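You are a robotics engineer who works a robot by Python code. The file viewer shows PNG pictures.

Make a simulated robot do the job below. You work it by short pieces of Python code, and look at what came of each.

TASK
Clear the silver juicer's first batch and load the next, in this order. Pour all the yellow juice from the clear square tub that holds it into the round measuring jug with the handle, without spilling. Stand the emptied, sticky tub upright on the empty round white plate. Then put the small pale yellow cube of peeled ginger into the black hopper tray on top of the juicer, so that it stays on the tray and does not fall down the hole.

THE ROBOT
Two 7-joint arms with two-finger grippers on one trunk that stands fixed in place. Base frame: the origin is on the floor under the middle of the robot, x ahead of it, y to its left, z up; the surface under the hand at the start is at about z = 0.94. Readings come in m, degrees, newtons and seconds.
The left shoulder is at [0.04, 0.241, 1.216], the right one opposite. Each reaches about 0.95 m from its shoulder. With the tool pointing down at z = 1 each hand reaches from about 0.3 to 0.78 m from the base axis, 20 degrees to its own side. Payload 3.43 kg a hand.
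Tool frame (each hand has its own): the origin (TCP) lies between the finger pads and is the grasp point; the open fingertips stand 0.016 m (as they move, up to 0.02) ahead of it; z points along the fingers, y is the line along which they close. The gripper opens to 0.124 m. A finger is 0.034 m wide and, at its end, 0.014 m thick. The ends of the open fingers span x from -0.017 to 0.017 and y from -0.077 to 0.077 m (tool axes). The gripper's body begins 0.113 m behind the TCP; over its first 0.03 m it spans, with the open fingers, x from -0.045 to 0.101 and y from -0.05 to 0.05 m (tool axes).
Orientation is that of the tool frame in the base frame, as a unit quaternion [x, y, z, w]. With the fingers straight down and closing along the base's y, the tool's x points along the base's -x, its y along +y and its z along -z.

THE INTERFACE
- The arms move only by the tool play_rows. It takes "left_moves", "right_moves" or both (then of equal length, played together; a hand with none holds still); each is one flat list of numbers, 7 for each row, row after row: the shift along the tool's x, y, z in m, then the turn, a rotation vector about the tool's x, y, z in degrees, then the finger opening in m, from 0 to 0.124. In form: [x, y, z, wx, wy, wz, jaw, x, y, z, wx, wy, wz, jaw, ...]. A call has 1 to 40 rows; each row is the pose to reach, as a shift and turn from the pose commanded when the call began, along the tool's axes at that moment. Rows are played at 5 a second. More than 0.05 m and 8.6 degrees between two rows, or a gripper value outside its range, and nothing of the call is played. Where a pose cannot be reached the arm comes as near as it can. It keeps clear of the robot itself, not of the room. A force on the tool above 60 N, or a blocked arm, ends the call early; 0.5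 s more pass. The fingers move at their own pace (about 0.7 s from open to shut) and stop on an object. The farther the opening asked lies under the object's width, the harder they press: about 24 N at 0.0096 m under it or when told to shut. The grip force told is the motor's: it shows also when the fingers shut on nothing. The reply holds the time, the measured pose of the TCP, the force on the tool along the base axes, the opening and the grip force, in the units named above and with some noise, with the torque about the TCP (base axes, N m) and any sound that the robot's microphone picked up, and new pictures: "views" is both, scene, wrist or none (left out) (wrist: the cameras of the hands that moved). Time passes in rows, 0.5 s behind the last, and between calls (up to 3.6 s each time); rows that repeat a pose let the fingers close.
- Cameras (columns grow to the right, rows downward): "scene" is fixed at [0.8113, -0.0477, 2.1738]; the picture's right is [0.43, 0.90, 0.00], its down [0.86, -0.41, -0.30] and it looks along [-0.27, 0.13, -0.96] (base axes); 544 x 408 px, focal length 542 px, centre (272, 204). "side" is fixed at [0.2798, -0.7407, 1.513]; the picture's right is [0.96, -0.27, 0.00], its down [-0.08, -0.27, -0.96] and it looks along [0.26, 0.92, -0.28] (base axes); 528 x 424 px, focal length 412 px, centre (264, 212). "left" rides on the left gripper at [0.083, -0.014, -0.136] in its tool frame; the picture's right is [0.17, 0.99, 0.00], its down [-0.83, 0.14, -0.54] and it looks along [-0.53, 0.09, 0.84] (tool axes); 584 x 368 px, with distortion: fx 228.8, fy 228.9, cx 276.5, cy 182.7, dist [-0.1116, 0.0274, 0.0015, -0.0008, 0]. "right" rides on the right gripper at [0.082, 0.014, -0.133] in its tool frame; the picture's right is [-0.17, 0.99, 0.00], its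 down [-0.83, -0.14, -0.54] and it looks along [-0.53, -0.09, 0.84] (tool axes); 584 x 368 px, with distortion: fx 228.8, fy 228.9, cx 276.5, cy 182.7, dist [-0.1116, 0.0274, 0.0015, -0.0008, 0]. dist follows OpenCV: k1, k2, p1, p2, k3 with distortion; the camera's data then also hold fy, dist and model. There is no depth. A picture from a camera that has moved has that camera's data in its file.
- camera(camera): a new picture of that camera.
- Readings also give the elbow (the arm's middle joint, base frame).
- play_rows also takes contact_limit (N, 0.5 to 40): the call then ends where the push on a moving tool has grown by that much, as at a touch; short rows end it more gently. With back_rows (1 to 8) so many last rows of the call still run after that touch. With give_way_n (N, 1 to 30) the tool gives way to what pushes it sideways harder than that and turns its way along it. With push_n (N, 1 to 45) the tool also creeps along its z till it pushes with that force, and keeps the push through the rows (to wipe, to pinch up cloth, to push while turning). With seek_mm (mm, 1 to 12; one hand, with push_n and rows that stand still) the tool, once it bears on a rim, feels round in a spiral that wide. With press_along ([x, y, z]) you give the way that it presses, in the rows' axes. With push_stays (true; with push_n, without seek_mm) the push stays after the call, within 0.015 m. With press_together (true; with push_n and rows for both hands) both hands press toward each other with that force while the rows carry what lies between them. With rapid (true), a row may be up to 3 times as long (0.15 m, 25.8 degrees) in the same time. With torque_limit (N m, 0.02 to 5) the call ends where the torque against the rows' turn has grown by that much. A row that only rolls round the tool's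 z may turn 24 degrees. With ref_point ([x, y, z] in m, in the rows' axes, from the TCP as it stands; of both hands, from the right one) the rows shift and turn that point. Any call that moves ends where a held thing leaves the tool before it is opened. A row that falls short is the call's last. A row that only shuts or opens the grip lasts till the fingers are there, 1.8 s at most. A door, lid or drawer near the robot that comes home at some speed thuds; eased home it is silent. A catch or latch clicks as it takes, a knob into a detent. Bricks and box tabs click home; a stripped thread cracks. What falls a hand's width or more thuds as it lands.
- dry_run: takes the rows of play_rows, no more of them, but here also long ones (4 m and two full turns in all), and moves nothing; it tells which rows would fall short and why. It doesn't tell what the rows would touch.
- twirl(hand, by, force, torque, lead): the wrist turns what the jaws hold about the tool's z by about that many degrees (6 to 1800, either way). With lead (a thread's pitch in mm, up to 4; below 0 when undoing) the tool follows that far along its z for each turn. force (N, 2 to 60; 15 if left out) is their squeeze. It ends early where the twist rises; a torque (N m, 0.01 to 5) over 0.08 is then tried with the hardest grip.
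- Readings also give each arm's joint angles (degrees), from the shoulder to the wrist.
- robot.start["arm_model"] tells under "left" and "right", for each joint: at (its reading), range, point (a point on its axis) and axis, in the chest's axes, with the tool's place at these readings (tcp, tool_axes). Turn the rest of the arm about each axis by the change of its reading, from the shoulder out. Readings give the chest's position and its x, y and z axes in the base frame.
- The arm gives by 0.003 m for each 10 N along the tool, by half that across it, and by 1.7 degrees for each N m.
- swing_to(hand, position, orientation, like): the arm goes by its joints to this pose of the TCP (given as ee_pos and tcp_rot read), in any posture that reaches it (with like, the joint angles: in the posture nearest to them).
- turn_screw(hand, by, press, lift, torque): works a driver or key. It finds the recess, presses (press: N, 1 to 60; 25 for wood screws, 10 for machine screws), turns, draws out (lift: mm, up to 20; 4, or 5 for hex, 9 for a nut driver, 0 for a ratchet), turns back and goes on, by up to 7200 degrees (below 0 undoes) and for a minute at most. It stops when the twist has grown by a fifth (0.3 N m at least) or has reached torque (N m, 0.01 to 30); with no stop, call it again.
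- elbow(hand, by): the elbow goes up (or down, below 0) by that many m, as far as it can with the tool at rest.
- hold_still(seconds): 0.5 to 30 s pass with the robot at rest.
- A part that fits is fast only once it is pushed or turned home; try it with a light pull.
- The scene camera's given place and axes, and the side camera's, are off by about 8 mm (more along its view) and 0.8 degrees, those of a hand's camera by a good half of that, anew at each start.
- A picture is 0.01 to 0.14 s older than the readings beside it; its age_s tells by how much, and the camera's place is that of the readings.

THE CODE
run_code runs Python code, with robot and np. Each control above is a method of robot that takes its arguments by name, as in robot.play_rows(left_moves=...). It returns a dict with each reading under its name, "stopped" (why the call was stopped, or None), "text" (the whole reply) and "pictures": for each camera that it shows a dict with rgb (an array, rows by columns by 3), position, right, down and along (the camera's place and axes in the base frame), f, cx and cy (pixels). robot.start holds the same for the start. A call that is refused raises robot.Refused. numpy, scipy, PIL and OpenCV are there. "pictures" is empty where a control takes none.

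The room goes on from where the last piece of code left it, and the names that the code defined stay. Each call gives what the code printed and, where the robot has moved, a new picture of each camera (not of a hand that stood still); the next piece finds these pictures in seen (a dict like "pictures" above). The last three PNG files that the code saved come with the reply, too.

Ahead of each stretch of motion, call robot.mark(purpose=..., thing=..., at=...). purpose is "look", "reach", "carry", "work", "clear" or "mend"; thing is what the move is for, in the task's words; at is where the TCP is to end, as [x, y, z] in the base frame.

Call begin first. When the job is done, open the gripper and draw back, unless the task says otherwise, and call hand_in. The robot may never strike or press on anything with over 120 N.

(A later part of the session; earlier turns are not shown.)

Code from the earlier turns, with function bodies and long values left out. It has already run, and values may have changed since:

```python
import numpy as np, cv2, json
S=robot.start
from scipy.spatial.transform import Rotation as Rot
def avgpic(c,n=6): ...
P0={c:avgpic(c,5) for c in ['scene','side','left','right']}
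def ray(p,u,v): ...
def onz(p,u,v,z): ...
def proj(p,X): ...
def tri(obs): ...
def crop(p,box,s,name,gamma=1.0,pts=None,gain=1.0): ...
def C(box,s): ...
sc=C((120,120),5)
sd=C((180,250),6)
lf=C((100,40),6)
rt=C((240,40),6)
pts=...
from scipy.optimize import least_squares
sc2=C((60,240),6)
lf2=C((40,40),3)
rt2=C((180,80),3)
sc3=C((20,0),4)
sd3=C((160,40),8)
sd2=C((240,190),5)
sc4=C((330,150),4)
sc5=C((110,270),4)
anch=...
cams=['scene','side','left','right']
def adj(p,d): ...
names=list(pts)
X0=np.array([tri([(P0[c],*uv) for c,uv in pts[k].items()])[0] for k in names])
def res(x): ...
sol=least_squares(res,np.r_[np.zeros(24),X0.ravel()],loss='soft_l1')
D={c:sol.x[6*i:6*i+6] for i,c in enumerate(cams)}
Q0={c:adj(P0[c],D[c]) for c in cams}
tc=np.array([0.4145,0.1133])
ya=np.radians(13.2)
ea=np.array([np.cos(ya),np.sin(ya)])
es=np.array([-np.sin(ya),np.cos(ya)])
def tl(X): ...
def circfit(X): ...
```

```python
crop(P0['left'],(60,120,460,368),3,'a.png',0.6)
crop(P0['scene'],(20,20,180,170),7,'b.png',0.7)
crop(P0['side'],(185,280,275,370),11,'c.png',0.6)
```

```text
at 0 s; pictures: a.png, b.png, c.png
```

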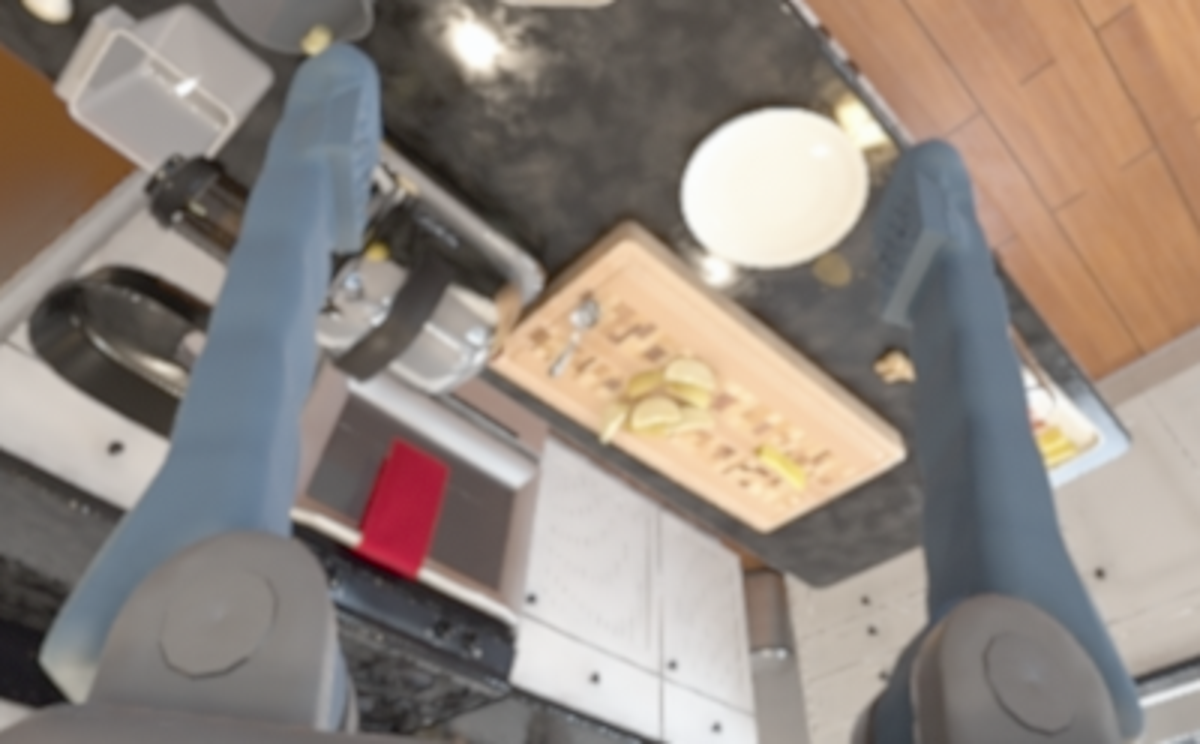

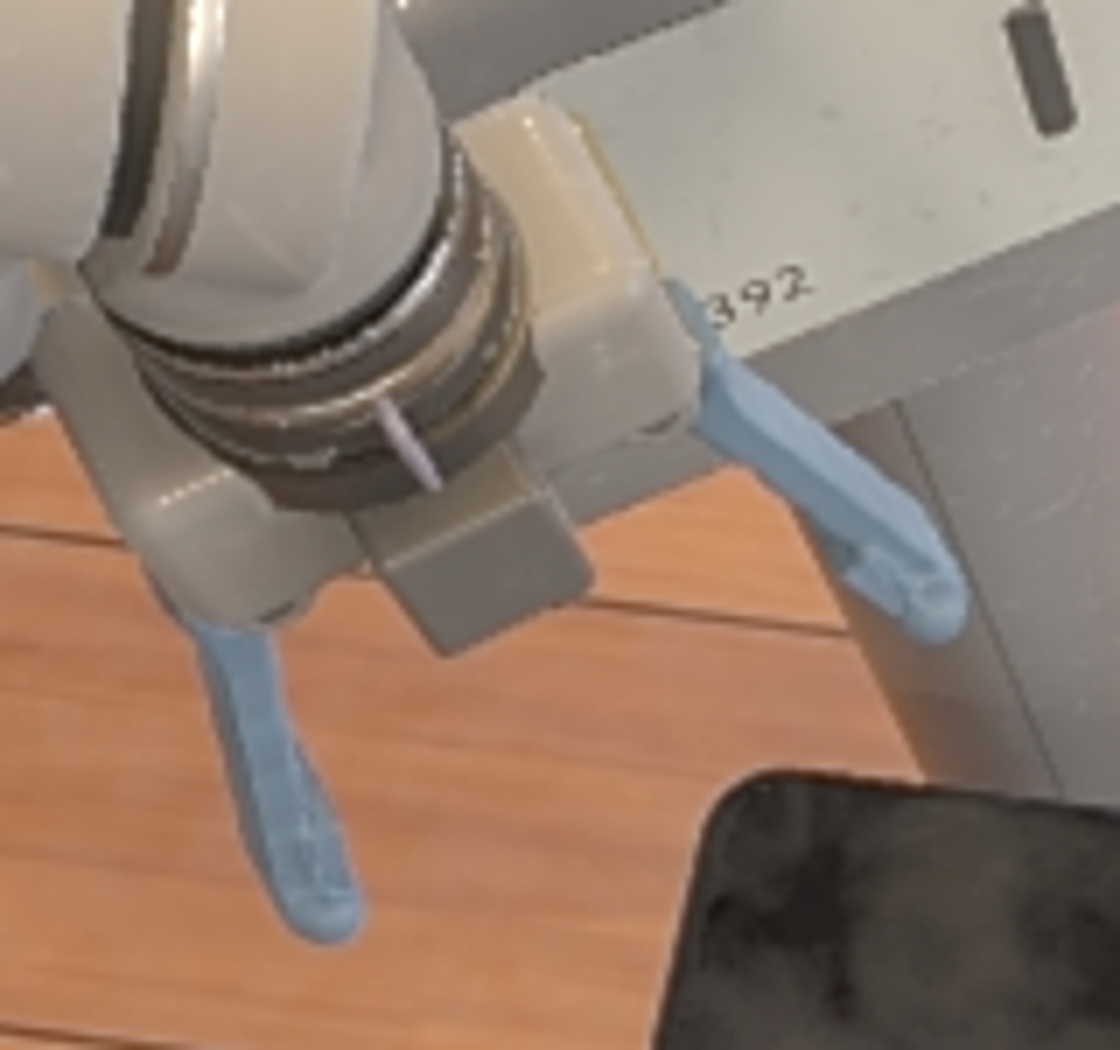

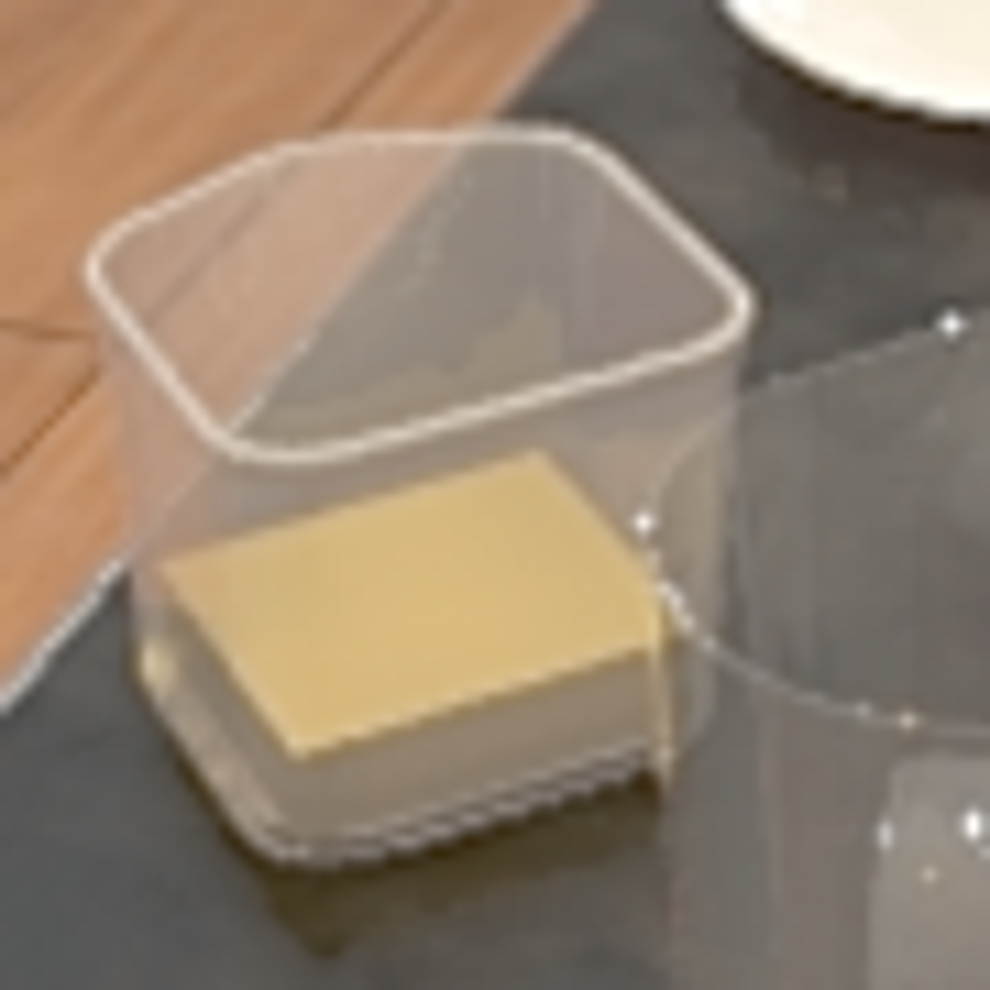

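```python
R=Rot.from_quat(S['left_tcp_rot']).as_matrix(); p=np.array(S['left_ee_pos'])
l3=C((60,120),3)
def ontoolx(pic,uv,x,p,R):
    o,d=ray(pic,*uv); o=R.T@(o-p); d=R.T@d; return o+d*(x-o[0])/d[0]
for nm,uv,x in [('tipL',(335,75),0.015),('tipR',(935,170),0.015),('padR rear near',(922,232),0.012),('padR rear far',(884,318),-0.012),('padR front near',(915,175),0.015),('padR front far',(872,228),-0.015),('padL rear far',(360,248),-0.012),('padL rear near',(350,150),0.012),('padL front far',(381,135),-0.015),
  ('shaftR far',(912,328),-0.011),('shaftR far2',(921,480),-0.011),('shaftR far3',(928,615),-0.011),('shaftL far',(330,255),-0.011),('shaftL far2',(303,420),-0.011),('shaftL far3',(290,530),-0.011),('pivL',(220,620),0.02),('pivR',(1030,683),0.02)]:
    print(nm,ontoolx(Q0['left'],l3(*uv),x,p,R),ontoolx(P0['left'],l3(*uv),x,p,R))
s4=C((185,280),11)
print('foot side',[tl(onz(Q0['side'],*s4(*uv),0.941)) for uv in [(150,700),(200,775),(265,850),(330,870),(500,828),(640,785)]])
print('foot scene',[tl(onz(Q0['scene'],*sc(*uv),0.943)) for uv in [(580,315),(620,365),(665,412),(700,425),(760,392),(812,350)]])
print('foot right',[tl(onz(Q0['right'],*rt(*uv),0.943)) for uv in [(616,200),(628,290),(645,360),(700,130),(770,110)]])
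```

```text
tipL [ 0.015  -0.0748  0.0092] [ 0.015  -0.0748  0.0038]
tipR [0.015  0.0667 0.007 ] [0.015  0.0648 0.0011]
padR rear near [ 0.012   0.0559 -0.0166] [ 0.012   0.0544 -0.022 ]
padR rear far [-0.012   0.056  -0.0175] [-0.012   0.0546 -0.0224]
padR front near [0.015  0.0599 0.0028] [ 0.015   0.0582 -0.003 ]
padR front far [-0.015   0.0661  0.0242] [-0.015   0.0644  0.0187]
padL rear far [-0.012  -0.0613 -0.0167] [-0.012  -0.0616 -0.0216]
padL rear near [ 0.012  -0.0621 -0.0163] [ 0.012  -0.0621 -0.0215]
padL front far [-0.015  -0.0742  0.0362] [-0.015  -0.0746  0.031 ]
shaftR far [-0.011   0.0614 -0.0209] [-0.011   0.06   -0.0259]
shaftR far2 [-0.011   0.0498 -0.061 ] [-0.011   0.0487 -0.0655]
shaftR far3 [-0.011   0.0431 -0.0848] [-0.011   0.0422 -0.0891]
shaftL far [-0.011  -0.0659 -0.0214] [-0.011  -0.0662 -0.0263]
shaftL far2 [-0.011  -0.0551 -0.062 ] [-0.011  -0.0552 -0.0666]
shaftL far3 [-0.011  -0.0498 -0.0804] [-0.011  -0.0499 -0.0849]
pivL [ 0.02   -0.0413 -0.1057] [ 0.02  -0.041 -0.11 ]
pivR [ 0.02    0.033  -0.1062] [ 0.02    0.0322 -0.1103]
foot side [array([-0.0538,  0.0267]), array([-0.054 , -0.0036]), array([-0.0515, -0.0338]), array([-0.0425, -0.0464]), array([-0.0069, -0.0509]), array([ 0.0244, -0.0521])]
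foot scene [array([-0.0307, -0.0489]), array([ 0.0011, -0.0496]), array([ 0.0329, -0.0475]), array([ 0.0484, -0.0387]), array([ 0.0536, -0.0063]), array([0.053 , 0.0262])]
foot right [array([-0.0363, -0.0486]), array([ 0.0033, -0.051 ]), array([ 0.0368, -0.0494]), array([-0.0541, -0.0074]), array([-0.0534,  0.0236])]
at 0 s; pictures: none, as the robot has not moved
```

```python
from scipy.spatial.transform import Slerp
def Rz(d): return Rot.from_euler('z',d,degrees=True).as_matrix()
def Rx(d): return Rot.from_euler('x',d,degrees=True).as_matrix()
def Ry(d): return Rot.from_euler('y',d,degrees=True).as_matrix()
cmd={h:(np.array(S[h+'_ee_pos']),Rot.from_quat(S[h+'_tcp_rot']).as_matrix()) for h in ['left','right']}
def rows(h,poses):
    p0,R0=cmd[h]; out=[]
    for p,R,j in poses:
        out+=list(R0.T@(p-p0))+list(Rot.from_matrix(R0.T@R).as_rotvec(degrees=True))+[j]
    return [float(x) for x in out]
def Rg(th):
    t=np.radians(th); return np.array([[-np.sin(t),0,-np.cos(t)],[0,1,0],[np.cos(t),0,-np.sin(t)]]).T
jug=np.array([0.4816,-0.0735,1.085]); plate=np.array([0.6487,0.388,0.945]); tub0=np.r_[tc-0.001*es,0.94]
spout=np.array([0,0.068,0.10])
def toolfromtub(pT,RT,th,g): return pT+RT@g, RT@Rg(th)
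def pourpose(psi,tilt,back,up):
    RT=Rz(psi)@Rx(-tilt); sp=jug+Rz(psi)@[0,-back,0]+[0,0,up]
    return sp-RT@spout,RT
g=np.array([-0.008,0,0.042])
for th in (35,42):
  for psi in (-30,-60):
    seq=[]
    pg,RG=toolfromtub(tub0,Rz(13.2),th,g)
    seq+=[(pg-0.09*RG[:,2],RG,0.124),(pg,RG,0.124),(pg+[0,0,0.1],RG,0.124)]
    for tilt,b,u in [(0,0.04,0.13),(50,0.02,0.06),(85,0.02,0.03),(120,0.01,0.03),(60,0.02,0.06),(0,0.04,0.13)]:
        seq.append((*toolfromtub(*pourpose(psi,tilt,b,u),th,g),0.124))
    seq.append((*toolfromtub(plate+[0,0,0.1],Rz(13),th,g),0.124));seq.append((*toolfromtub(plate,Rz(13),th,g),0.124))
    r=robot.dry_run(left_moves=rows('left',seq)); print(th,psi,r)
print([onz(Q0['scene'],*uv,0.94) for uv in [(125,130),(300,152),(500,177),(66,390)]])
```

```text
35 -30 {'stopped': None, 'text': 'left hand would fall short: row 1, 2, 3, 4, 5, 6, 7, 8, 9, 10, 11 (row 1: joint 6, 7 at its end (1 is at the shoulder); short by 0.401 m and 53.0 degrees; another posture of the arm reaches the last pose)', 'left hand would fall short': 'row 1, 2, 3, 4, 5, 6, 7, 8, 9, 10, 11 (row 1: joint 6, 7 at its end (1 is at the shoulder); short by 0.401 m and 53.0 degrees; another posture of the arm reaches the last pose)', 'pictures': {}}
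35 -60 {'stopped': None, 'text': 'left hand would fall short: row 1, 2, 3, 4, 5, 6, 7, 8, 9, 10, 11 (row 1: joint 6, 7 at its end (1 is at the shoulder); short by 0.401 m and 53.0 degrees; another posture of the arm reaches the last pose)', 'left hand would fall short': 'row 1, 2, 3, 4, 5, 6, 7, 8, 9, 10, 11 (row 1: joint 6, 7 at its end (1 is at the shoulder); short by 0.401 m and 53.0 degrees; another posture of the arm reaches the last pose)', 'pictures': {}}
42 -30 {'stopped': None, 'text': 'left hand would fall short: row 1, 2, 3, 4, 5, 6, 7, 8, 9, 10, 11 (row 1: joint 6, 7 at its end (1 is at the shoulder); short by 0.391 m and 45.0 degrees; another posture of the arm reaches the last pose)', 'left hand would fall short': 'row 1, 2, 3, 4, 5, 6, 7, 8, 9, 10, 11 (row 1: joint 6, 7 at its end (1 is at the shoulder); short by 0.391 m and 45.0 degrees; another posture of the arm reaches the last pose)', 'pictures': {}}
42 -60 {'stopped': None, 'text': 'left hand would fall short: row 1, 2, 3, 4, 5, 6, 7, 8, 9, 10, 11 (row 1: joint 6, 7 at its end (1 is at the shoulder); short by 0.391 m and 45.0 degrees; another posture of the arm reaches the last pose)', 'left hand would fall short': 'row 1, 2, 3, 4, 5, 6, 7, 8, 9, 10, 11 (row 1: joint 6, 7 at its end (1 is at the shoulder); short by 0.391 m and 45.0 degrees; another posture of the arm reaches the last pose)', 'pictures': {}}
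[array([ 0.1516, -0.1292,  0.94  ]), array([0.3921, 0.2338, 0.94  ]), array([0.6602, 0.639 , 0.94  ]), array([ 0.6635, -0.4667,  0.94  ])]
at 0 s; pictures: scene, side
```

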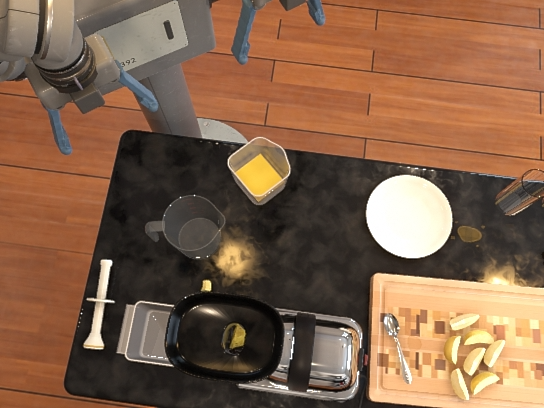

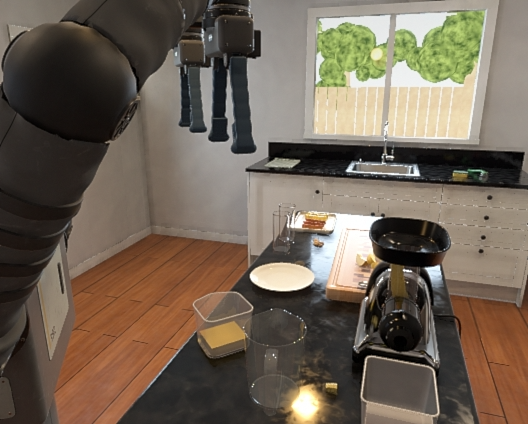

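```python
AM=S['arm_model']; chest=np.array([0,0,1.2157])
def rotm(a,t):
    K=np.array([[0,-a[2],a[1]],[a[2],0,-a[0]],[-a[1],a[0],0]]); return np.eye(3)+np.sin(t)*K+(1-np.cos(t))*K@K
MM={h:dict(at=np.array(AM[h]['at']),pt=np.array(AM[h]['point']),ax=np.array([np.array(a)/np.linalg.norm(a) for a in AM[h]['axis']]),tcp=np.array(AM[h]['tcp']),R=Rot.from_matrix(np.array(AM[h]['tool_axes']).T).as_matrix(),rng=np.array(AM[h]['range'])) for h in AM}
def fk(h,q,full=False):
    m=MM[h]; R=np.eye(3); t=chest.copy(); Ps=[];As=[]
    for i in range(7):
        Ps.append(R@m['pt'][i]+t); As.append(R@m['ax'][i])
        Ri=rotm(m['ax'][i],np.radians(q[i]-m['at'][i])); t=t+R@(m['pt'][i]-Ri@m['pt'][i]); R=R@Ri
    p=R@m['tcp']+t; Rt=R@m['R']
    return (p,Rt,np.array(Ps),np.array(As)) if full else (p,Rt)
def ik(h,p,R,q0,it=80,center=0.0):
    q=np.array(q0,float); rng=MM[h]['rng']
    for k in range(it):
        pc,Rc,Ps,As=fk(h,q,True)
        e=np.r_[p-pc,0.3*cv2.Rodrigues(R@Rc.T)[0].ravel()]
        if np.linalg.norm(e)<2e-4 and (center==0 or k>3): break
        J=np.r_[np.cross(As,pc-Ps).T,0.3*As.T]
        Ji=J.T@np.linalg.inv(J@J.T+1e-4*np.eye(6)); dq=Ji@e
        if center and k<4:
            u=(q-rng.mean(1))/(np.diff(rng)[:,0]/2); dq+=(np.eye(7)-Ji@J)@(-center*u**5)
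        dq=np.degrees(dq); mx=np.abs(dq).max()
        if mx>20: dq*=20/mx
        q=np.clip(q+dq,rng[:,0],rng[:,1])
    return q,np.linalg.norm(e)
rs=np.random.RandomState(0)
def allik(h,p,R,n=60):
    out=[]; rng=MM[h]['rng']
    for i in range(n):
        q,e=ik(h,p,R,rs.uniform(rng[:,0],rng[:,1]))
        if e<1e-3: out.append(q)
    return out
def margin(h,q): rng=MM[h]['rng']; return np.minimum(q-rng[:,0],rng[:,1]-q).min()
for h in ['left','right']:
    pg,RG=toolfromtub(tub0,Rz(13.2),42,g)
    L=allik(h,pg,RG,80); L.sort(key=lambda q:(q[5]>0,q[0]))
    print(h,len(L))
    for q in L: 
        Ps=fk(h,q,True)[2]; print(np.round(q),round(margin(h,q)),'elb',np.round(Ps[3],2),'w',np.round(Ps[5],2))
```

```text
left 0
right 31
[   2.  -23.  -54.  127.    3. -124.   58.] 0 elb [ 0.07 -0.08  0.89] w [0.23 0.07 1.15]
[   2.  -23.  -54.  127.    3. -124.   58.] 0 elb [ 0.07 -0.08  0.89] w [0.23 0.07 1.15]
[  17.  -13.  -60.  127.   28. -143.   87.] 10 elb [ 0.16 -0.13  0.89] w [0.23 0.07 1.15]
[  18.  -13.  -60.  127.   28. -143.   87.] 10 elb [ 0.16 -0.13  0.89] w [0.23 0.07 1.15]
[  23.  -11.  -62.  127.   38. -149.   98.] 12 elb [ 0.19 -0.15  0.89] w [0.23 0.07 1.15]
[  27.   -8.  -64.  127.   46. -154.  107.] 10 elb [ 0.22 -0.16  0.9 ] w [0.23 0.07 1.15]
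[  34.   -5.  -68.  127.   58. -160.  121.] 4 elb [ 0.25 -0.18  0.92] w [0.23 0.07 1.15]
[  39.   -3.  -71.  127.   68. -164.  132.] 0 elb [ 0.28 -0.19  0.94] w [0.23 0.07 1.15]
[  50.   -0.  -77.  127.   79. -164.  146.] 0 elb [ 0.32 -0.21  0.98] w [0.23 0.07 1.15]
[  55.    1.  -80.  127.   82. -161.  149.] 3 elb [ 0.34 -0.21  1.01] w [0.23 0.07 1.15]
[  55.    1.  -81.  127.   82. -161.  149.] 3 elb [ 0.34 -0.21  1.01] w [0.23 0.07 1.15]
[  55.    1.  -81.  127.   82. -161.  149.] 3 elb [ 0.34 -0.21  1.01] w [0.23 0.07 1.15]
[  57.    1.  -82.  127.   82. -159.  150.] 5 elb [ 0.35 -0.22  1.02] w [0.23 0.07 1.15]
[  63.    2.  -85.  127.   83. -154.  153.] 10 elb [ 0.37 -0.22  1.05] w [0.23 0.07 1.15]
[  98.   -3. -107.  127.   82. -117.  160.] 12 elb [ 0.4  -0.2   1.26] w [0.23 0.07 1.15]
[  2. -23. -54. 127.  97. 124. 152.] 0 elb [ 0.07 -0.08  0.89] w [0.23 0.07 1.15]
[ 36.  -5. -69. 127.  98. 161. 161.] 3 elb [ 0.26 -0.18  0.93] w [0.23 0.07 1.15]
[ 36.  -5. -69. 127.  98. 161. 162.] 3 elb [ 0.26 -0.18  0.93] w [0.23 0.07 1.15]
[  56.    1.  -81.  127.  120.  160. -172.] 0 elb [ 0.35 -0.22  1.01] w [0.23 0.07 1.15]
[  56.    1.  -81.  127.  120.  160. -172.] 0 elb [ 0.35 -0.22  1.01] w [0.23 0.07 1.15]
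[  56.    1.  -81.  127.  120.  160. -172.] 0 elb [ 0.35 -0.22  1.01] w [0.23 0.07 1.15]
[  56.    1.  -81.  127.  120.  160. -172.] 0 elb [ 0.35 -0.22  1.01] w [0.23 0.07 1.15]
[  61.    1.  -85.  127.  130.  156. -162.] 8 elb [ 0.36 -0.22  1.04] w [0.23 0.07 1.15]
[  82.    1.  -98.  127.  164.  134. -122.] 0 elb [ 0.4  -0.22  1.16] w [0.23 0.07 1.15]
[ 109.   -7. -114.  127. -164.  104.  -83.] 0 elb [ 0.39 -0.17  1.32] w [0.23 0.07 1.15]
[ 109.   -7. -114.  127. -164.  104.  -83.] 0 elb [ 0.39 -0.17  1.32] w [0.23 0.07 1.15]
[ 109.   -7. -114.  127. -164.  104.  -83.] 0 elb [ 0.39 -0.17  1.32] w [0.23 0.07 1.15]
[ 109.   -7. -114.  127. -164.  104.  -83.] 0 elb [ 0.39 -0.17  1.32] w [0.23 0.07 1.15]
[ 109.   -7. -114.  127. -164.  104.  -83.] 0 elb [ 0.39 -0.17  1.32] w [0.23 0.07 1.15]
[ 137.  -23. -126.  127. -143.   68.  -46.] 0 elb [ 0.27 -0.08  1.44] w [0.23 0.07 1.15]
[ 138.  -23. -126.  127. -143.   68.  -46.] 0 elb [ 0.27 -0.08  1.44] w [0.23 0.07 1.15]
at 0 s; pictures: none, as the robot has not moved
```

```python
def track(h,seq,q0,verbose=True,start=None):
    q=np.array(q0,float); p0,R0=fk(h,q) if start is None else start; Q=[]
    for p,R,*_ in seq:
        w=cv2.Rodrigues(R0.T@R)[0].ravel(); n=int(max(np.linalg.norm(p-p0)/0.02,np.linalg.norm(w)/0.08,1)); em=0; mm=999
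        for i in range(1,n+1):
            q,e=ik(h,p0+(p-p0)*i/n,R0@cv2.Rodrigues(w*i/n)[0],q,it=20,center=0.05); em=max(em,e); mm=min(mm,margin(h,q))
        Ps=fk(h,q,True)[2]
        if verbose: print(np.round(p,3),np.round(q),'m',round(mm),'e',round(em,3),'elb',np.round(Ps[3],2),'w',np.round(Ps[5],2))
        p0,R0=p,R; Q.append(q)
    return Q
# far side grip: pitch 180-th
for th,psi in [(135,90),(135,45),(135,140)]:
    g2=np.array([0.008,0,0.042]); seq=[]
    pg,RG=toolfromtub(tub0,Rz(13.2),th,g2)
    seq+=[(np.array([0.47,0.15,1.25]),Rz(10)@Rg(105),0.124),(pg-0.1*RG[:,2],RG,0.124),(pg,RG,0.124),(pg+[0,0,0.1],RG,0.124)]
    for tilt,b,u in [(0,0.04,0.13),(50,0.02,0.06),(85,0.02,0.03),(120,0.01,0.03),(60,0.02,0.06),(0,0.04,0.13)]:
        seq.append((*toolfromtub(*pourpose(psi,tilt,b,u),th,g2),0.124))
    seq.append((*toolfromtub(plate+[0,0,0.1],Rz(150),th,g2),0.124));seq.append((*toolfromtub(plate,Rz(150),th,g2),0.124))
    print(th,psi); track('left',seq,S['left_joint angles'])
    try: print(robot.dry_run(left_moves=rows('left',seq))['text'])
    except Exception as e: print(e)
for th,psi in [(45,13),(45,60)]:
    seq=[]
    pg,RG=toolfromtub(tub0,Rz(13.2),th,g)
    seq+=[(np.array([0.42,0.05,1.2]),Rz(10)@Rg(80),0.124),(pg-0.06*RG[:,2]+[0,0,0.02],RG,0.124),(pg,RG,0.124),(pg+[0,0,0.1],RG,0.124)]
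    for tilt,b,u in [(0,0.04,0.13),(50,0.02,0.06),(85,0.02,0.03),(120,0.01,0.03),(60,0.02,0.06),(0,0.04,0.13)]:
        seq.append((*toolfromtub(*pourpose(psi,tilt,b,u),th,g),0.124))
    seq.append((*toolfromtub(plate+[0,0,0.1],Rz(46),th,g),0.124));seq.append((*toolfromtub(plate,Rz(46),th,g),0.124))
    print('right',th,psi); track('right',seq,S['right_joint angles'])
    try: print(robot.dry_run(right_moves=rows('right',seq))['text'])
    except Exception as e: print(e)
```

```text
37.  164.  172.] m 0 e 0.093 elb [0.37 0.39 1.17] w [0.59 0.15 1.26]
[ 0.59  -0.066  1.157] [  44.  -19.   10.  113. -164.  164.  172.] m 0 e 0.589 elb [0.3  0.13 0.99] w [0.48 0.22 1.26]
[ 0.59  -0.066  1.16 ] [  27.  -23.    1.  128. -164.  122.  172.] m 0 e 0.577 elb [0.22 0.1  0.93] w [0.4  0.17 1.2 ]
[ 0.565 -0.066  1.178] [  18.  -23.   -2.  127. -164.   98.  172.] m 0 e 0.365 elb [0.18 0.1  0.91] w [0.39 0.16 1.15]
[ 0.508 -0.066  1.203] [   6.  -23.   -9.  129. -149.   69.  172.] m 0 e 0.178 elb [0.11 0.09 0.89] w [0.36 0.13 1.1 ]
[ 0.586 -0.066  1.175] [  26.  -23.   -0.  128. -164.  116.  172.] m 0 e 0.343 elb [0.22 0.1  0.93] w [0.4  0.17 1.2 ]
[ 0.59  -0.066  1.157] [  44.  -19.   10.  113. -164.  164.  172.] m 0 e 0.589 elb [0.3  0.13 0.99] w [0.48 0.22 1.26]
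[0.642 0.392 1.087] [  39.  -23.   51.  144. -164.  133.  172.] m 0 e 0.676 elb [0.27 0.12 0.96] w [0.28 0.38 1.17]
[0.642 0.392 0.987] [  33.  -23.   51.  143. -164.  122.  172.] m 0 e 0.671 elb [0.25 0.12 0.94] w [0.28 0.38 1.15]
left hand would fall short: row 1, 2, 3, 4, 5, 6, 7, 8, 9, 10, 11, 12 (row 1: joint 6, 7 at its end (1 is at the shoulder); short by 0.145 m and 11.0 degrees; another posture of the arm reaches the last pose)
135 45
[0.47 0.15 1.25] [ 112.   30.  -79.   82. -135.  164.  172.] m 0 e 0.041 elb [0.35 0.4  1.34] w [0.53 0.16 1.49]
[0.491 0.13  1.053] [  88.   24.  -84.   65. -127.  163.  172.] m 0 e 0.043 elb [0.39 0.36 1.21] w [0.66 0.17 1.23]
[0.423 0.114 0.982] [  66.   26.  -62.   84. -148.  164.  172.] m 0 e 0.066 elb [0.36 0.38 1.09] w [0.59 0.15 1.16]
[0.423 0.114 1.082] [  80.   28.  -67.   84. -137.  164.  172.] m 0 e 0.093 elb [0.37 0.39 1.17] w [0.59 0.15 1.26]
[ 0.564 -0.144  1.157] [  85.  -16.  -17.   33. -164.  159.  172.] m 0 e 0.25 elb [0.39 0.13 1.21] w [0.67 0.   1.33]
[ 0.564 -0.144  1.16 ] [  54.  -22.    2.   84. -164.  142.  172.] m 0 e 0.278 elb [0.33 0.11 1.04] w [0.58 0.09 1.26]
[ 0.546 -0.127  1.178] [  42.  -23.    9.   94. -164.  129.  172.] m 0 e 0.185 elb [0.29 0.1  0.99] w [0.55 0.15 1.19]
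[ 0.506 -0.086  1.203] [  31.  -21.    4.   99. -125.  106.  163.] m 0 e 0.058 elb [0.24 0.11 0.94] w [0.52 0.14 1.12]
[ 0.561 -0.142  1.175] [  51.  -23.    4.   87. -164.  138.  172.] m 0 e 0.162 elb [0.32 0.1  1.03] w [0.57 0.1  1.25]
[ 0.564 -0.144  1.157] [  85.  -16.  -17.   33. -164.  159.  172.] m 0 e 0.279 elb [0.39 0.13 1.21] w [0.67 0.   1.33]
[0.642 0.392 1.087] [  39.  -23.   51.  144. -164.  133.  172.] m 0 e 0.675 elb [0.27 0.12 0.96] w [0.28 0.38 1.17]
[0.642 0.392 0.987] [  33.  -23.   51.  143. -164.  122.  172.] m 0 e 0.671 elb [0.25 0.12 0.94] w [0.28 0.38 1.15]
left hand would fall short: row 1, 2, 3, 4, 5, 6, 7, 8, 9, 10, 11, 12 (row 1: joint 6, 7 at its end (1 is at the shoulder); short by 0.145 m and 11.0 degrees; another posture of the arm reaches the last pose)
135 140
[0.47 0.15 1.25] [ 112.   30.  -79.   82. -135.  164.  172.] m 0 e 0.041 elb [0.35 0.4  1.34] w [0.53 0.16 1.49]
[0.491 0.13  1.053] [  88.   24.  -84.   65. -127.  163.  172.] m 0 e 0.043 elb [0.39 0.36 1.21] w [0.66 0.17 1.23]
[0.423 0.114 0.982] [  66.   26.  -62.   84. -148.  164.  172.] m 0 e 0.066 elb [0.36 0.38 1.09] w [0.59 0.15 1.16]
[0.423 0.114 1.082] [  80.   28.  -67.   84. -137.  164.  172.] m 0 e 0.093 elb [0.37 0.39 1.17] w [0.59 0.15 1.26]
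[0.545 0.014 1.157] [   7.  -23.    8.  144. -164.  130.  172.] m 0 e 0.664 elb [0.11 0.1  0.88] w [0.3  0.23 1.13]
[0.545 0.014 1.16 ] [ -66.  -23.  -55.  144. -164.   63.  172.] m 0 e 0.645 elb [-0.25  0.07  1.07] w [0.08 0.01 1.07]
[ 0.529 -0.004  1.178] [ -66.  -23.  -61.  144. -164.   35.  172.] m 0 e 0.534 elb [-0.25  0.07  1.07] w [ 0.07 -0.01  1.09]
[ 0.492 -0.048  1.203] [ -30.  -23.  -39.  129. -164.    7.  172.] m 0 e 0.373 elb [-0.1   0.08  0.92] w [ 0.2  -0.01  1.01]
[0.542 0.011 1.175] [ -66.  -23.  -65.  144. -164.   48.  172.] m 0 e 0.518 elb [-0.25  0.07  1.07] w [ 0.07 -0.01  1.11]
[0.545 0.014 1.157] [   6.  -23.    7.  144. -164.  129.  172.] m 0 e 0.692 elb [0.1  0.1  0.88] w [0.3  0.22 1.12]
[0.642 0.392 1.087] [  39.  -23.   51.  144. -164.  132.  172.] m 0 e 0.676 elb [0.27 0.12 0.96] w [0.28 0.38 1.17]
[0.642 0.392 0.987] [  33.  -23.   51.  143. -164.  122.  172.] m 0 e 0.671 elb [0.25 0.12 0.94] w [0.28 0.38 1.15]
left hand would fall short: row 1, 2, 3, 4, 5, 6, 7, 8, 9, 10, 11, 12 (row 1: joint 6, 7 at its end (1 is at the shoulder); short by 0.145 m and 11.0 degrees; another posture of the arm reaches the last pose)
right 45 13
[0.42 0.05 1.2 ] [  96.    4.  -59.  101. -164.  164.  172.] m 0 e 0.099 elb [ 0.4  -0.24  1.27] w [0.38 0.04 1.44]
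[0.366 0.101 1.044] [  75.    7.  -72.  142. -164.  154.  172.] m 0 e 0.375 elb [ 0.4  -0.26  1.13] w [ 0.21 -0.01  1.25]
[0.407 0.11  0.982] [  61.   13.  -74.  141. -164.  136.  172.] m 0 e 0.395 elb [ 0.36 -0.3   1.05] w [ 0.23 -0.02  1.19]
[0.407 0.11  1.082] [  78.    6.  -68.  135. -164.  150.  172.] m 0 e 0.384 elb [ 0.4  -0.25  1.15] w [0.24 0.01 1.28]
[ 0.498 -0.181  1.157] [  64.   43.  -34.  138. -164.  138.  172.] m 0 e 0.326 elb [ 0.3  -0.48  1.12] w [ 0.33 -0.22  1.33]
[ 0.498 -0.181  1.16 ] [ 119.   34. -104.  140. -164.  142.  172.] m 0 e 0.147 elb [ 0.33 -0.42  1.36] w [ 0.29 -0.1   1.28]
[ 0.493 -0.157  1.178] [ 135.    3. -128.  136. -164.  149.  172.] m 0 e 0.149 elb [ 0.31 -0.24  1.46] w [ 0.28 -0.03  1.2 ]
[ 0.48  -0.101  1.203] [ 141.  -23. -142.  130. -164.  151.  172.] m 0 e 0.131 elb [ 0.27 -0.08  1.46] w [0.28 0.   1.13]
[ 0.497 -0.177  1.175] [ 126.   26. -112.  139. -164.  144.  172.] m 0 e 0.14 elb [ 0.32 -0.38  1.41] w [ 0.29 -0.07  1.27]
[ 0.498 -0.181  1.157] [  64.   43.  -34.  138. -164.  138.  172.] m 0 e 0.138 elb [ 0.3  -0.48  1.12] w [ 0.33 -0.22  1.33]
[0.643 0.382 1.087] [  82.  -23.  -56.   35. -158.   73.  172.] m 0 e 0.149 elb [ 0.37 -0.07  1.19] w [0.59 0.17 1.25]
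[0.643 0.382 0.987] [  71.  -23.  -56.   35. -164.   65.  172.] m 0 e 0.153 elb [ 0.35 -0.07  1.12] w [0.59 0.17 1.14]
right hand would fall short: row 1, 2, 3, 4, 5, 6, 7, 8, 9, 10, 11, 12 (row 1: joint 6, 7 at its end (1 is at the shoulder); short by 0.237 m and 9.0 degrees; no clear posture reaches the last pose from here; it does with the tool turned by [22.0, -21.0, 0.0] degrees about the base axes)
right 45 60
[0.42 0.05 1.2 ] [  96.    4.  -59.  101. -164.  164.  172.] m 0 e 0.099 elb [ 0.4  -0.24  1.27] w [0.38 0.04 1.44]
[0.366 0.101 1.044] [  75.    7.  -72.  142. -164.  154.  172.] m 0 e 0.375 elb [ 0.4  -0.26  1.13] w [ 0.21 -0.01  1.25]
[0.407 0.11  0.982] [  61.   13.  -74.  141. -164.  136.  172.] m 0 e 0.395 elb [ 0.36 -0.3   1.05] w [ 0.23 -0.02  1.19]
[0.407 0.11  1.082] [  78.    6.  -68.  135. -164.  150.  172.] m 0 e 0.384 elb [ 0.4  -0.25  1.15] w [0.24 0.01 1.28]
[ 0.571 -0.134  1.157] [  62.   39.  -30.  108. -132.  109.  140.] m 0 e 0.31 elb [ 0.31 -0.46  1.1 ] w [ 0.48 -0.28  1.33]
[ 0.571 -0.134  1.16 ] [  64.   49.  -49.  133. -164.   90.  144.] m 0 e 0.002 elb [ 0.28 -0.5   1.12] w [ 0.37 -0.22  1.27]
[ 0.55  -0.122  1.178] [ 125.   47. -127.  144. -164.   90.  172.] m 0 e 0.244 elb [ 0.27 -0.49  1.35] w [ 0.31 -0.19  1.22]
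[ 0.5   -0.094  1.203] [ 151.  -16. -147.  144. -164.  130.  172.] m 0 e 0.332 elb [ 0.23 -0.12  1.51] w [ 0.26 -0.08  1.18]
[ 0.568 -0.133  1.175] [ 104.   57.  -96.  137. -164.   73.  172.] m 0 e 0.33 elb [ 0.26 -0.53  1.27] w [ 0.35 -0.21  1.26]
[ 0.571 -0.134  1.157] [  86.   54.  -66.  108. -103.   77.  153.] m 2 e 0.0 elb [ 0.28 -0.52  1.21] w [ 0.48 -0.28  1.33]
[0.643 0.382 1.087] [  82.  -23.  -57.   35. -158.   73.  172.] m 0 e 0.148 elb [ 0.37 -0.07  1.19] w [0.59 0.17 1.25]
[0.643 0.382 0.987] [  71.  -23.  -56.   35. -164.   65.  172.] m 0 e 0.153 elb [ 0.35 -0.07  1.12] w [0.59 0.17 1.14]
right hand would fall short: row 1, 2, 3, 4, 5, 7, 8, 9, 11, 12 (row 1: joint 6, 7 at its end (1 is at the shoulder); short by 0.237 m and 9.0 degrees; no clear posture reaches the last pose from here; it does with the tool turned by [22.0, -21.0, 0.0] degrees about the base axes)
at 0 s; pictures: scene, side
```

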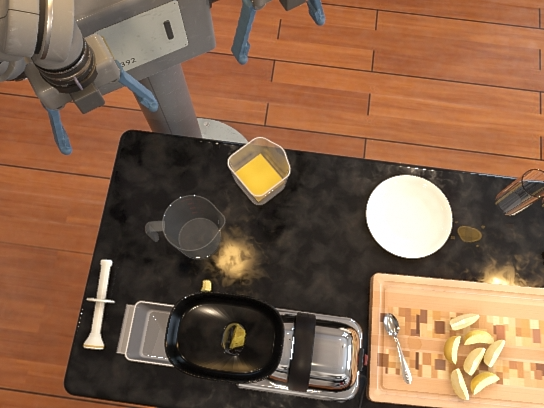

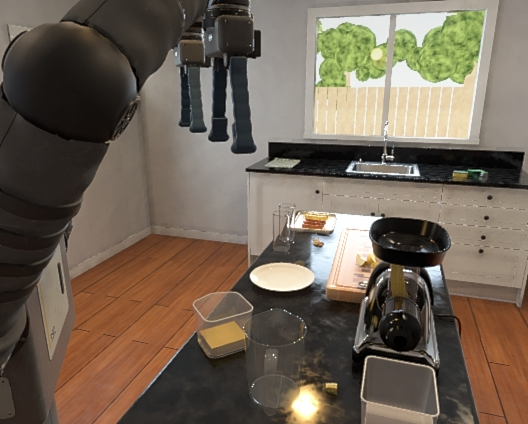

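```python
def rotv(a,t):
    K=np.array([[0,-a[2],a[1]],[a[2],0,-a[0]],[-a[1],a[0],0]]); t=np.asarray(t)[...,None,None]
    return np.eye(3)+np.sin(t)*K+(1-np.cos(t))*(K@K)
def sp1(a,u,v):
    up=u-(u@a)[...,None]*a; vp=v-(v@a)[...,None]*a
    return np.arctan2(np.cross(up,vp)@a,(up*vp).sum(-1))
def dec3(a1,a2,a3,R,sg):
    v=R@a3; c=a1@a2
    al=(c*(a2@a3)-v@a1)/(c*c-1); be=(c*(v@a1)-a2@a3)/(c*c-1); n=np.cross(a1,a2)
    g2=(1-al**2-be**2-2*al*be*c)/(n@n); ga=sg*np.sqrt(np.where(g2>=0,g2,np.nan))
    z=al[:,None]*a1+be[:,None]*a2+ga[:,None]*n
    t2=sp1(a2,np.broadcast_to(a3,z.shape),z); t1=sp1(a1,z,v)
    R3=np.swapaxes(rotv(a1,t1)@rotv(a2,t2),1,2)@R
    u=np.cross(a3,a2); t3=sp1(a3,np.broadcast_to(u,z.shape),R3@u)
    return np.stack([t1,t2,t3],1)
SW=np.arange(-30,181,5.)
def aik(h,p,R,br,SW=SW):
    m=MM[h]; s=m['pt'][1]; w0=m['pt'][5]; e0=m['pt'][3]; a4=m['ax'][3]
    Rr=R@m['R'].T; w=p-chest+Rr@(w0-m['tcp']); d=np.linalg.norm(w-s)
    if 'tab' not in m:
        t=np.radians(np.arange(2,144.1,1)-m['at'][3]); m['tab']=(np.linalg.norm(e0+rotv(a4,t)@(w0-e0)-s,axis=1)[::-1],t[::-1])
    N=len(SW)
    if d<m['tab'][0][0] or d>m['tab'][0][-1]: return np.full((N,7),np.nan),np.full((N,3),np.nan),w+chest
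    t4=np.interp(d,*m['tab']); R4=rotm(a4,t4); w1=e0+R4@(w0-e0)
    u0=(w1-s)/d; v0=(e0-s)-((e0-s)@u0)*u0; v0/=np.linalg.norm(v0); F0=np.c_[u0,v0,np.cross(u0,v0)]
    u=(w-s)/d; dn=np.array([0,0,-1.])+u[2]*u; dn/=np.linalg.norm(dn); o=np.cross(u,dn)*(1 if h=='left' else -1)
    v=np.cos(np.radians(SW))[:,None]*dn+np.sin(np.radians(SW))[:,None]*o
    F=np.stack([np.broadcast_to(u,v.shape),v,np.cross(u,v)],2); Rs=F@F0.T
    wrap=lambda x:(x+180)%360-180
    best=None
    rng=m['rng']
    c=[wrap(np.degrees(dec3(*m['ax'][:3],Rs,sg))+m['at'][:3]) for sg in (1,-1)]
    qs=np.where((np.abs(c[0][:,1])<90)[:,None],c[0],c[1])
    Rw=np.swapaxes(Rs@R4,1,2)@Rr
    c=[wrap(np.degrees(dec3(*m['ax'][4:],Rw,sg))+m['at'][4:]) for sg in (1,-1)]
    qw=np.where((c[0][:,1]*br>0)[:,None],c[0],c[1])
    return np.c_[qs,np.full(N,np.degrees(t4)+m['at'][3]),qw],chest+s+Rs@(e0-s),w+chest
for h in ['left','right']:
    q,e,w=aik(h,*cmd[h],1); i=np.nanargmin(np.abs(q-S[h+'_joint angles']).sum(1)); print(h,SW[i],q[i],e[i])
def show(h,p,R,sws=(30,50,70,90,110,130)):
    for br in (1,-1):
        q,e,w=aik(h,p,R,br,np.array(sws,float))
        for s_,a,b in zip(sws,q,e): print(br,s_,np.round(a),'m',np.round(margin(h,a)),np.round(b,2))
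FL=Rz(180)
pg,RG=toolfromtub(tub0,Rz(13.2),140,np.array([0.008,0,0.042]))
print('left far'); show('left',pg,RG)
print('right far'); show('right',pg,RG)
pg,RG=toolfromtub(tub0,Rz(13.2),35,g)
print('right near'); show('right',pg,RG)
for th in (0,10,20,30,40,50,55):
    pg,RG=toolfromtub(tub0,Rz(13.2),th,g); print(th,np.linalg.norm(pg-0.245*RG[:,2]-[0.04,0.241,1.216]),MM['left']['tab'][0][0])
```

```text
left 115.0 [ 155.9829   28.6081 -108.7348   76.5437 -108.6674  161.8529  163.551 ] [0.1858 0.3907 1.5182]
right 115.0 [ 148.5987   20.3698  -99.9963   69.1156 -115.1352  164.9878  157.6374] [ 0.2291 -0.3399  1.515 ]
left far
1 30 [ 50.  11. -30.  80.  nan  nan  nan] m nan [0.33 0.3  1.  ]
1 50 [ 58.  21. -48.  80.  nan  nan  nan] m nan [0.35 0.35 1.05]
1 70 [  69.   27.  -69.   80. -131.  159. -173.] m -1.0 [0.36 0.38 1.11]
1 90 [  83.   29.  -91.   80.  -99.  134. -161.] m 11.0 [0.37 0.39 1.17]
1 110 [  97.   27. -114.   80.  -77.  119. -162.] m 10.0 [0.38 0.38 1.24]
1 130 [ 108.   20. -134.   80.  -58.  110. -169.] m 3.0 [0.38 0.34 1.3 ]
-1 30 [ 50.  11. -30.  80.  nan  nan  nan] m nan [0.33 0.3  1.  ]
-1 50 [ 58.  21. -48.  80.  nan  nan  nan] m nan [0.35 0.35 1.05]
-1 70 [  69.   27.  -69.   80. -172. -159.  146.] m -8.0 [0.36 0.38 1.11]
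-1 90 [  83.   29.  -91.   80. -180. -134.  118.] m -16.0 [0.37 0.39 1.17]
-1 110 [  97.   27. -114.   80. -176. -119.   99.] m -12.0 [0.38 0.38 1.24]
-1 130 [ 108.   20. -134.   80. -167. -110.   82.] m -3.0 [0.38 0.34 1.3 ]
right far
1 30 [ 71. -28. -40.  25.  nan  nan  nan] m nan [ 0.35 -0.05  1.14]
1 50 [ 75. -25. -58.  25.  nan  nan  nan] m nan [ 0.35 -0.06  1.15]
1 70 [ 79. -23. -76.  25.  nan  nan  nan] m nan [ 0.36 -0.07  1.16]
1 90 [ 83. -23. -94.  25.  nan  nan  nan] m nan [ 0.36 -0.07  1.18]
1 110 [  88.  -24. -112.   25.   nan   nan   nan] m nan [ 0.36 -0.07  1.19]
1 130 [  92.  -26. -130.   25.  -97.  162.  143.] m -3.0 [ 0.36 -0.06  1.2 ]
-1 30 [ 71. -28. -40.  25.  nan  nan  nan] m nan [ 0.35 -0.05  1.14]
-1 50 [ 75. -25. -58.  25.  nan  nan  nan] m nan [ 0.35 -0.06  1.15]
-1 70 [ 79. -23. -76.  25.  nan  nan  nan] m nan [ 0.36 -0.07  1.16]
-1 90 [ 83. -23. -94.  25.  nan  nan  nan] m nan [ 0.36 -0.07  1.18]
-1 110 [  88.  -24. -112.   25.   nan   nan   nan] m nan [ 0.36 -0.07  1.19]
-1 130 [  92.  -26. -130.   25. -132. -162.  108.] m -3.0 [ 0.36 -0.06  1.2 ]
right near
1 30 [ 32.  -3. -72. 128. 102. 146. 173.] m -1.0 [ 0.24 -0.19  0.91]
1 50 [  48.    1.  -82.  128.  109.  156. -175.] m -3.0 [ 0.32 -0.22  0.98]
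1 70 [  65.    2.  -92.  128.  128.  152. -152.] m 12.0 [ 0.37 -0.22  1.06]
1 90 [  82.   -1. -103.  128.  152.  139. -123.] m 12.0 [ 0.4  -0.21  1.16]
1 110 [  99.   -6. -112.  128.  175.  122.  -95.] m -11.0 [ 0.4  -0.18  1.26]
1 130 [ 115.  -13. -120.  128. -168.  105.  -72.] m -4.0 [ 0.36 -0.13  1.35]
-1 30 [  32.   -3.  -72.  128.   38. -146.  110.] m 16.0 [ 0.24 -0.19  0.91]
-1 50 [  48.    1.  -82.  128.   62. -156.  138.] m 8.0 [ 0.32 -0.22  0.98]
-1 70 [  65.    2.  -92.  128.   75. -152.  156.] m 12.0 [ 0.37 -0.22  1.06]
-1 90 [  82.   -1. -103.  128.   79. -139.  164.] m 8.0 [ 0.4  -0.21  1.16]
-1 110 [  99.   -6. -112.  128.   79. -122.  169.] m 3.0 [ 0.4  -0.18  1.26]
-1 130 [ 115.  -13. -120.  128.   78. -105.  174.] m -2.0 [ 0.36 -0.13  1.35]
0 0.32558886803604875 0.27722073584376117
10 0.29754861207134065 0.27722073584376117
20 0.2765289850797747 0.27722073584376117
30 0.2649038819607527 0.27722073584376117
40 0.26427974626472295 0.27722073584376117
50 0.2747498278001533 0.27722073584376117
55 0.2837304081300531 0.27722073584376117
at 0 s; pictures: none, as the robot has not moved
```

```python
import time
def dens(seq,dp=0.04,da=12):
    out=[seq[0]]
    for (p0,R0),(p,R) in zip(seq[:-1],seq[1:]):
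        w=cv2.Rodrigues(R0.T@R)[0].ravel(); n=int(np.ceil(max(np.linalg.norm(p-p0)/dp,np.degrees(np.linalg.norm(w))/da,1)))
        out+=[(p0+(p-p0)*i/n,R0@cv2.Rodrigues(w*i/n)[0]) for i in range(1,n+1)]
    return out
def marg(h,q,e):
    rng=MM[h]['rng']; m=np.minimum(q-rng[:,0],rng[:,1]-q).min(1); m=np.where(np.isnan(m),-99,m)
    return np.where((e[:,2]<1.05)&(e[:,0]>0.15),-50,m)
def dp(h,path,br,V=None):
    qp=None
    for p,R in path:
        q,e,w=aik(h,p,R,br); m=marg(h,q,e)
        if qp is None: V=m if V is None else np.minimum(V,m)
        else:
            ok=(np.nan_to_num(np.abs(q[:,None]-qp[None]).max(2),nan=999)<60)&(np.abs(SW[:,None]-SW[None])<=10)
            V=np.minimum(m,np.where(ok,V[None],-99).max(1))
        qp=q
        if V.max()<0: break
    return V
def yawpath(p0,a0,p1,a1):
    n=int(np.ceil(max(abs(a1-a0)/12,np.linalg.norm(p1-p0)/0.04)))
    return [(p0+(p1-p0)*i/n,Rz(a0+(a1-a0)*i/n)) for i in range(n+1)]
t0=time.time()
for h,th in [('left',145),('left',135),('right',35),('right',45),('left',60),('right',130)]:
  for fl in (0,1):
    for br in (1,-1):
        gg=np.array([-0.012 if th<90 else 0.012,0,0.042]); F=FL if fl else np.eye(3)
        T=lambda L:[(pT+RT@gg,RT@Rg(th)@F) for pT,RT in L]
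        out=[]
        for psi in range(-150,211,15):
            pp=[pourpose(psi,*a) for a in [(0,0.04,0.13),(50,0.02,0.06),(85,0.02,0.03),(115,0.01,0.03)]]
            path=[(tub0,Rz(13.2))]+yawpath(tub0+[0,0,0.1],13.2,pp[0][0],psi)+dens(pp)
            V=dp(h,T(path),br)
            if V.max()>0:
                V=dp(h,T(dens(pp[::-1])),br,V)
                pl=[(round(dp(h,T(yawpath(pp[0][0],psi,plate+[0,0,0.08],a)+[(plate,Rz(a))]),br,np.where(V>0,99,-99)).max()),a) for a in range(psi-90,psi+91,30)]
                out.append((psi,round(V.max()),max(pl)))
        print(h,th,'flip',fl,'br',br,out)
print(time.time()-t0)
```

```text
left 145 flip 0 br 1 [(75, 4, (41, 135))]
left 145 flip 0 br -1 [(60, 7, (0, 150)), (75, 7, (4, 105)), (90, 7, (-1, 150))]
left 145 flip 1 br 1 [(60, 28, (28, 150)), (75, 27, (41, 135)), (90, 9, (48, 120))]
left 145 flip 1 br -1 []
left 135 flip 0 br 1 []
left 135 flip 0 br -1 []
left 135 flip 1 br 1 [(60, 26, (26, 150)), (75, 7, (38, 135)), (90, 1, (28, 120))]
left 135 flip 1 br -1 []
right 35 flip 0 br 1 []
right 35 flip 0 br -1 [(75, 5, (0, 45)), (90, 6, (1, 60))]
right 35 flip 1 br 1 []
right 35 flip 1 br -1 []
right 45 flip 0 br 1 []
right 45 flip 0 br -1 [(30, 1, (0, 0)), (75, 2, (0, 75)), (90, 10, (-1, 30))]
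right 45 flip 1 br 1 []
right 45 flip 1 br -1 [(30, 1, (0, 0))]
left 60 flip 0 br 1 []
left 60 flip 0 br -1 []
left 60 flip 1 br 1 [(-90, 3, (25, -90)), (-75, 3, (22, -75)), (-60, 3, (22, -90)), (-45, 3, (23, -75)), (-30, 3, (26, 60)), (-15, 3, (11, 75))]
left 60 flip 1 br -1 [(-15, 3, (20, 75)), (0, 3, (14, 90)), (15, 3, (9, 105)), (30, 3, (4, 120))]
right 130 flip 0 br 1 []
right 130 flip 0 br -1 []
right 130 flip 1 br 1 [(-105, 8, (0, -135)), (-90, 8, (-2, -150)), (-75, 8, (-2, -165))]
right 130 flip 1 br -1 []
9.877167701721191
at 0 s; pictures: none, as the robot has not moved
```

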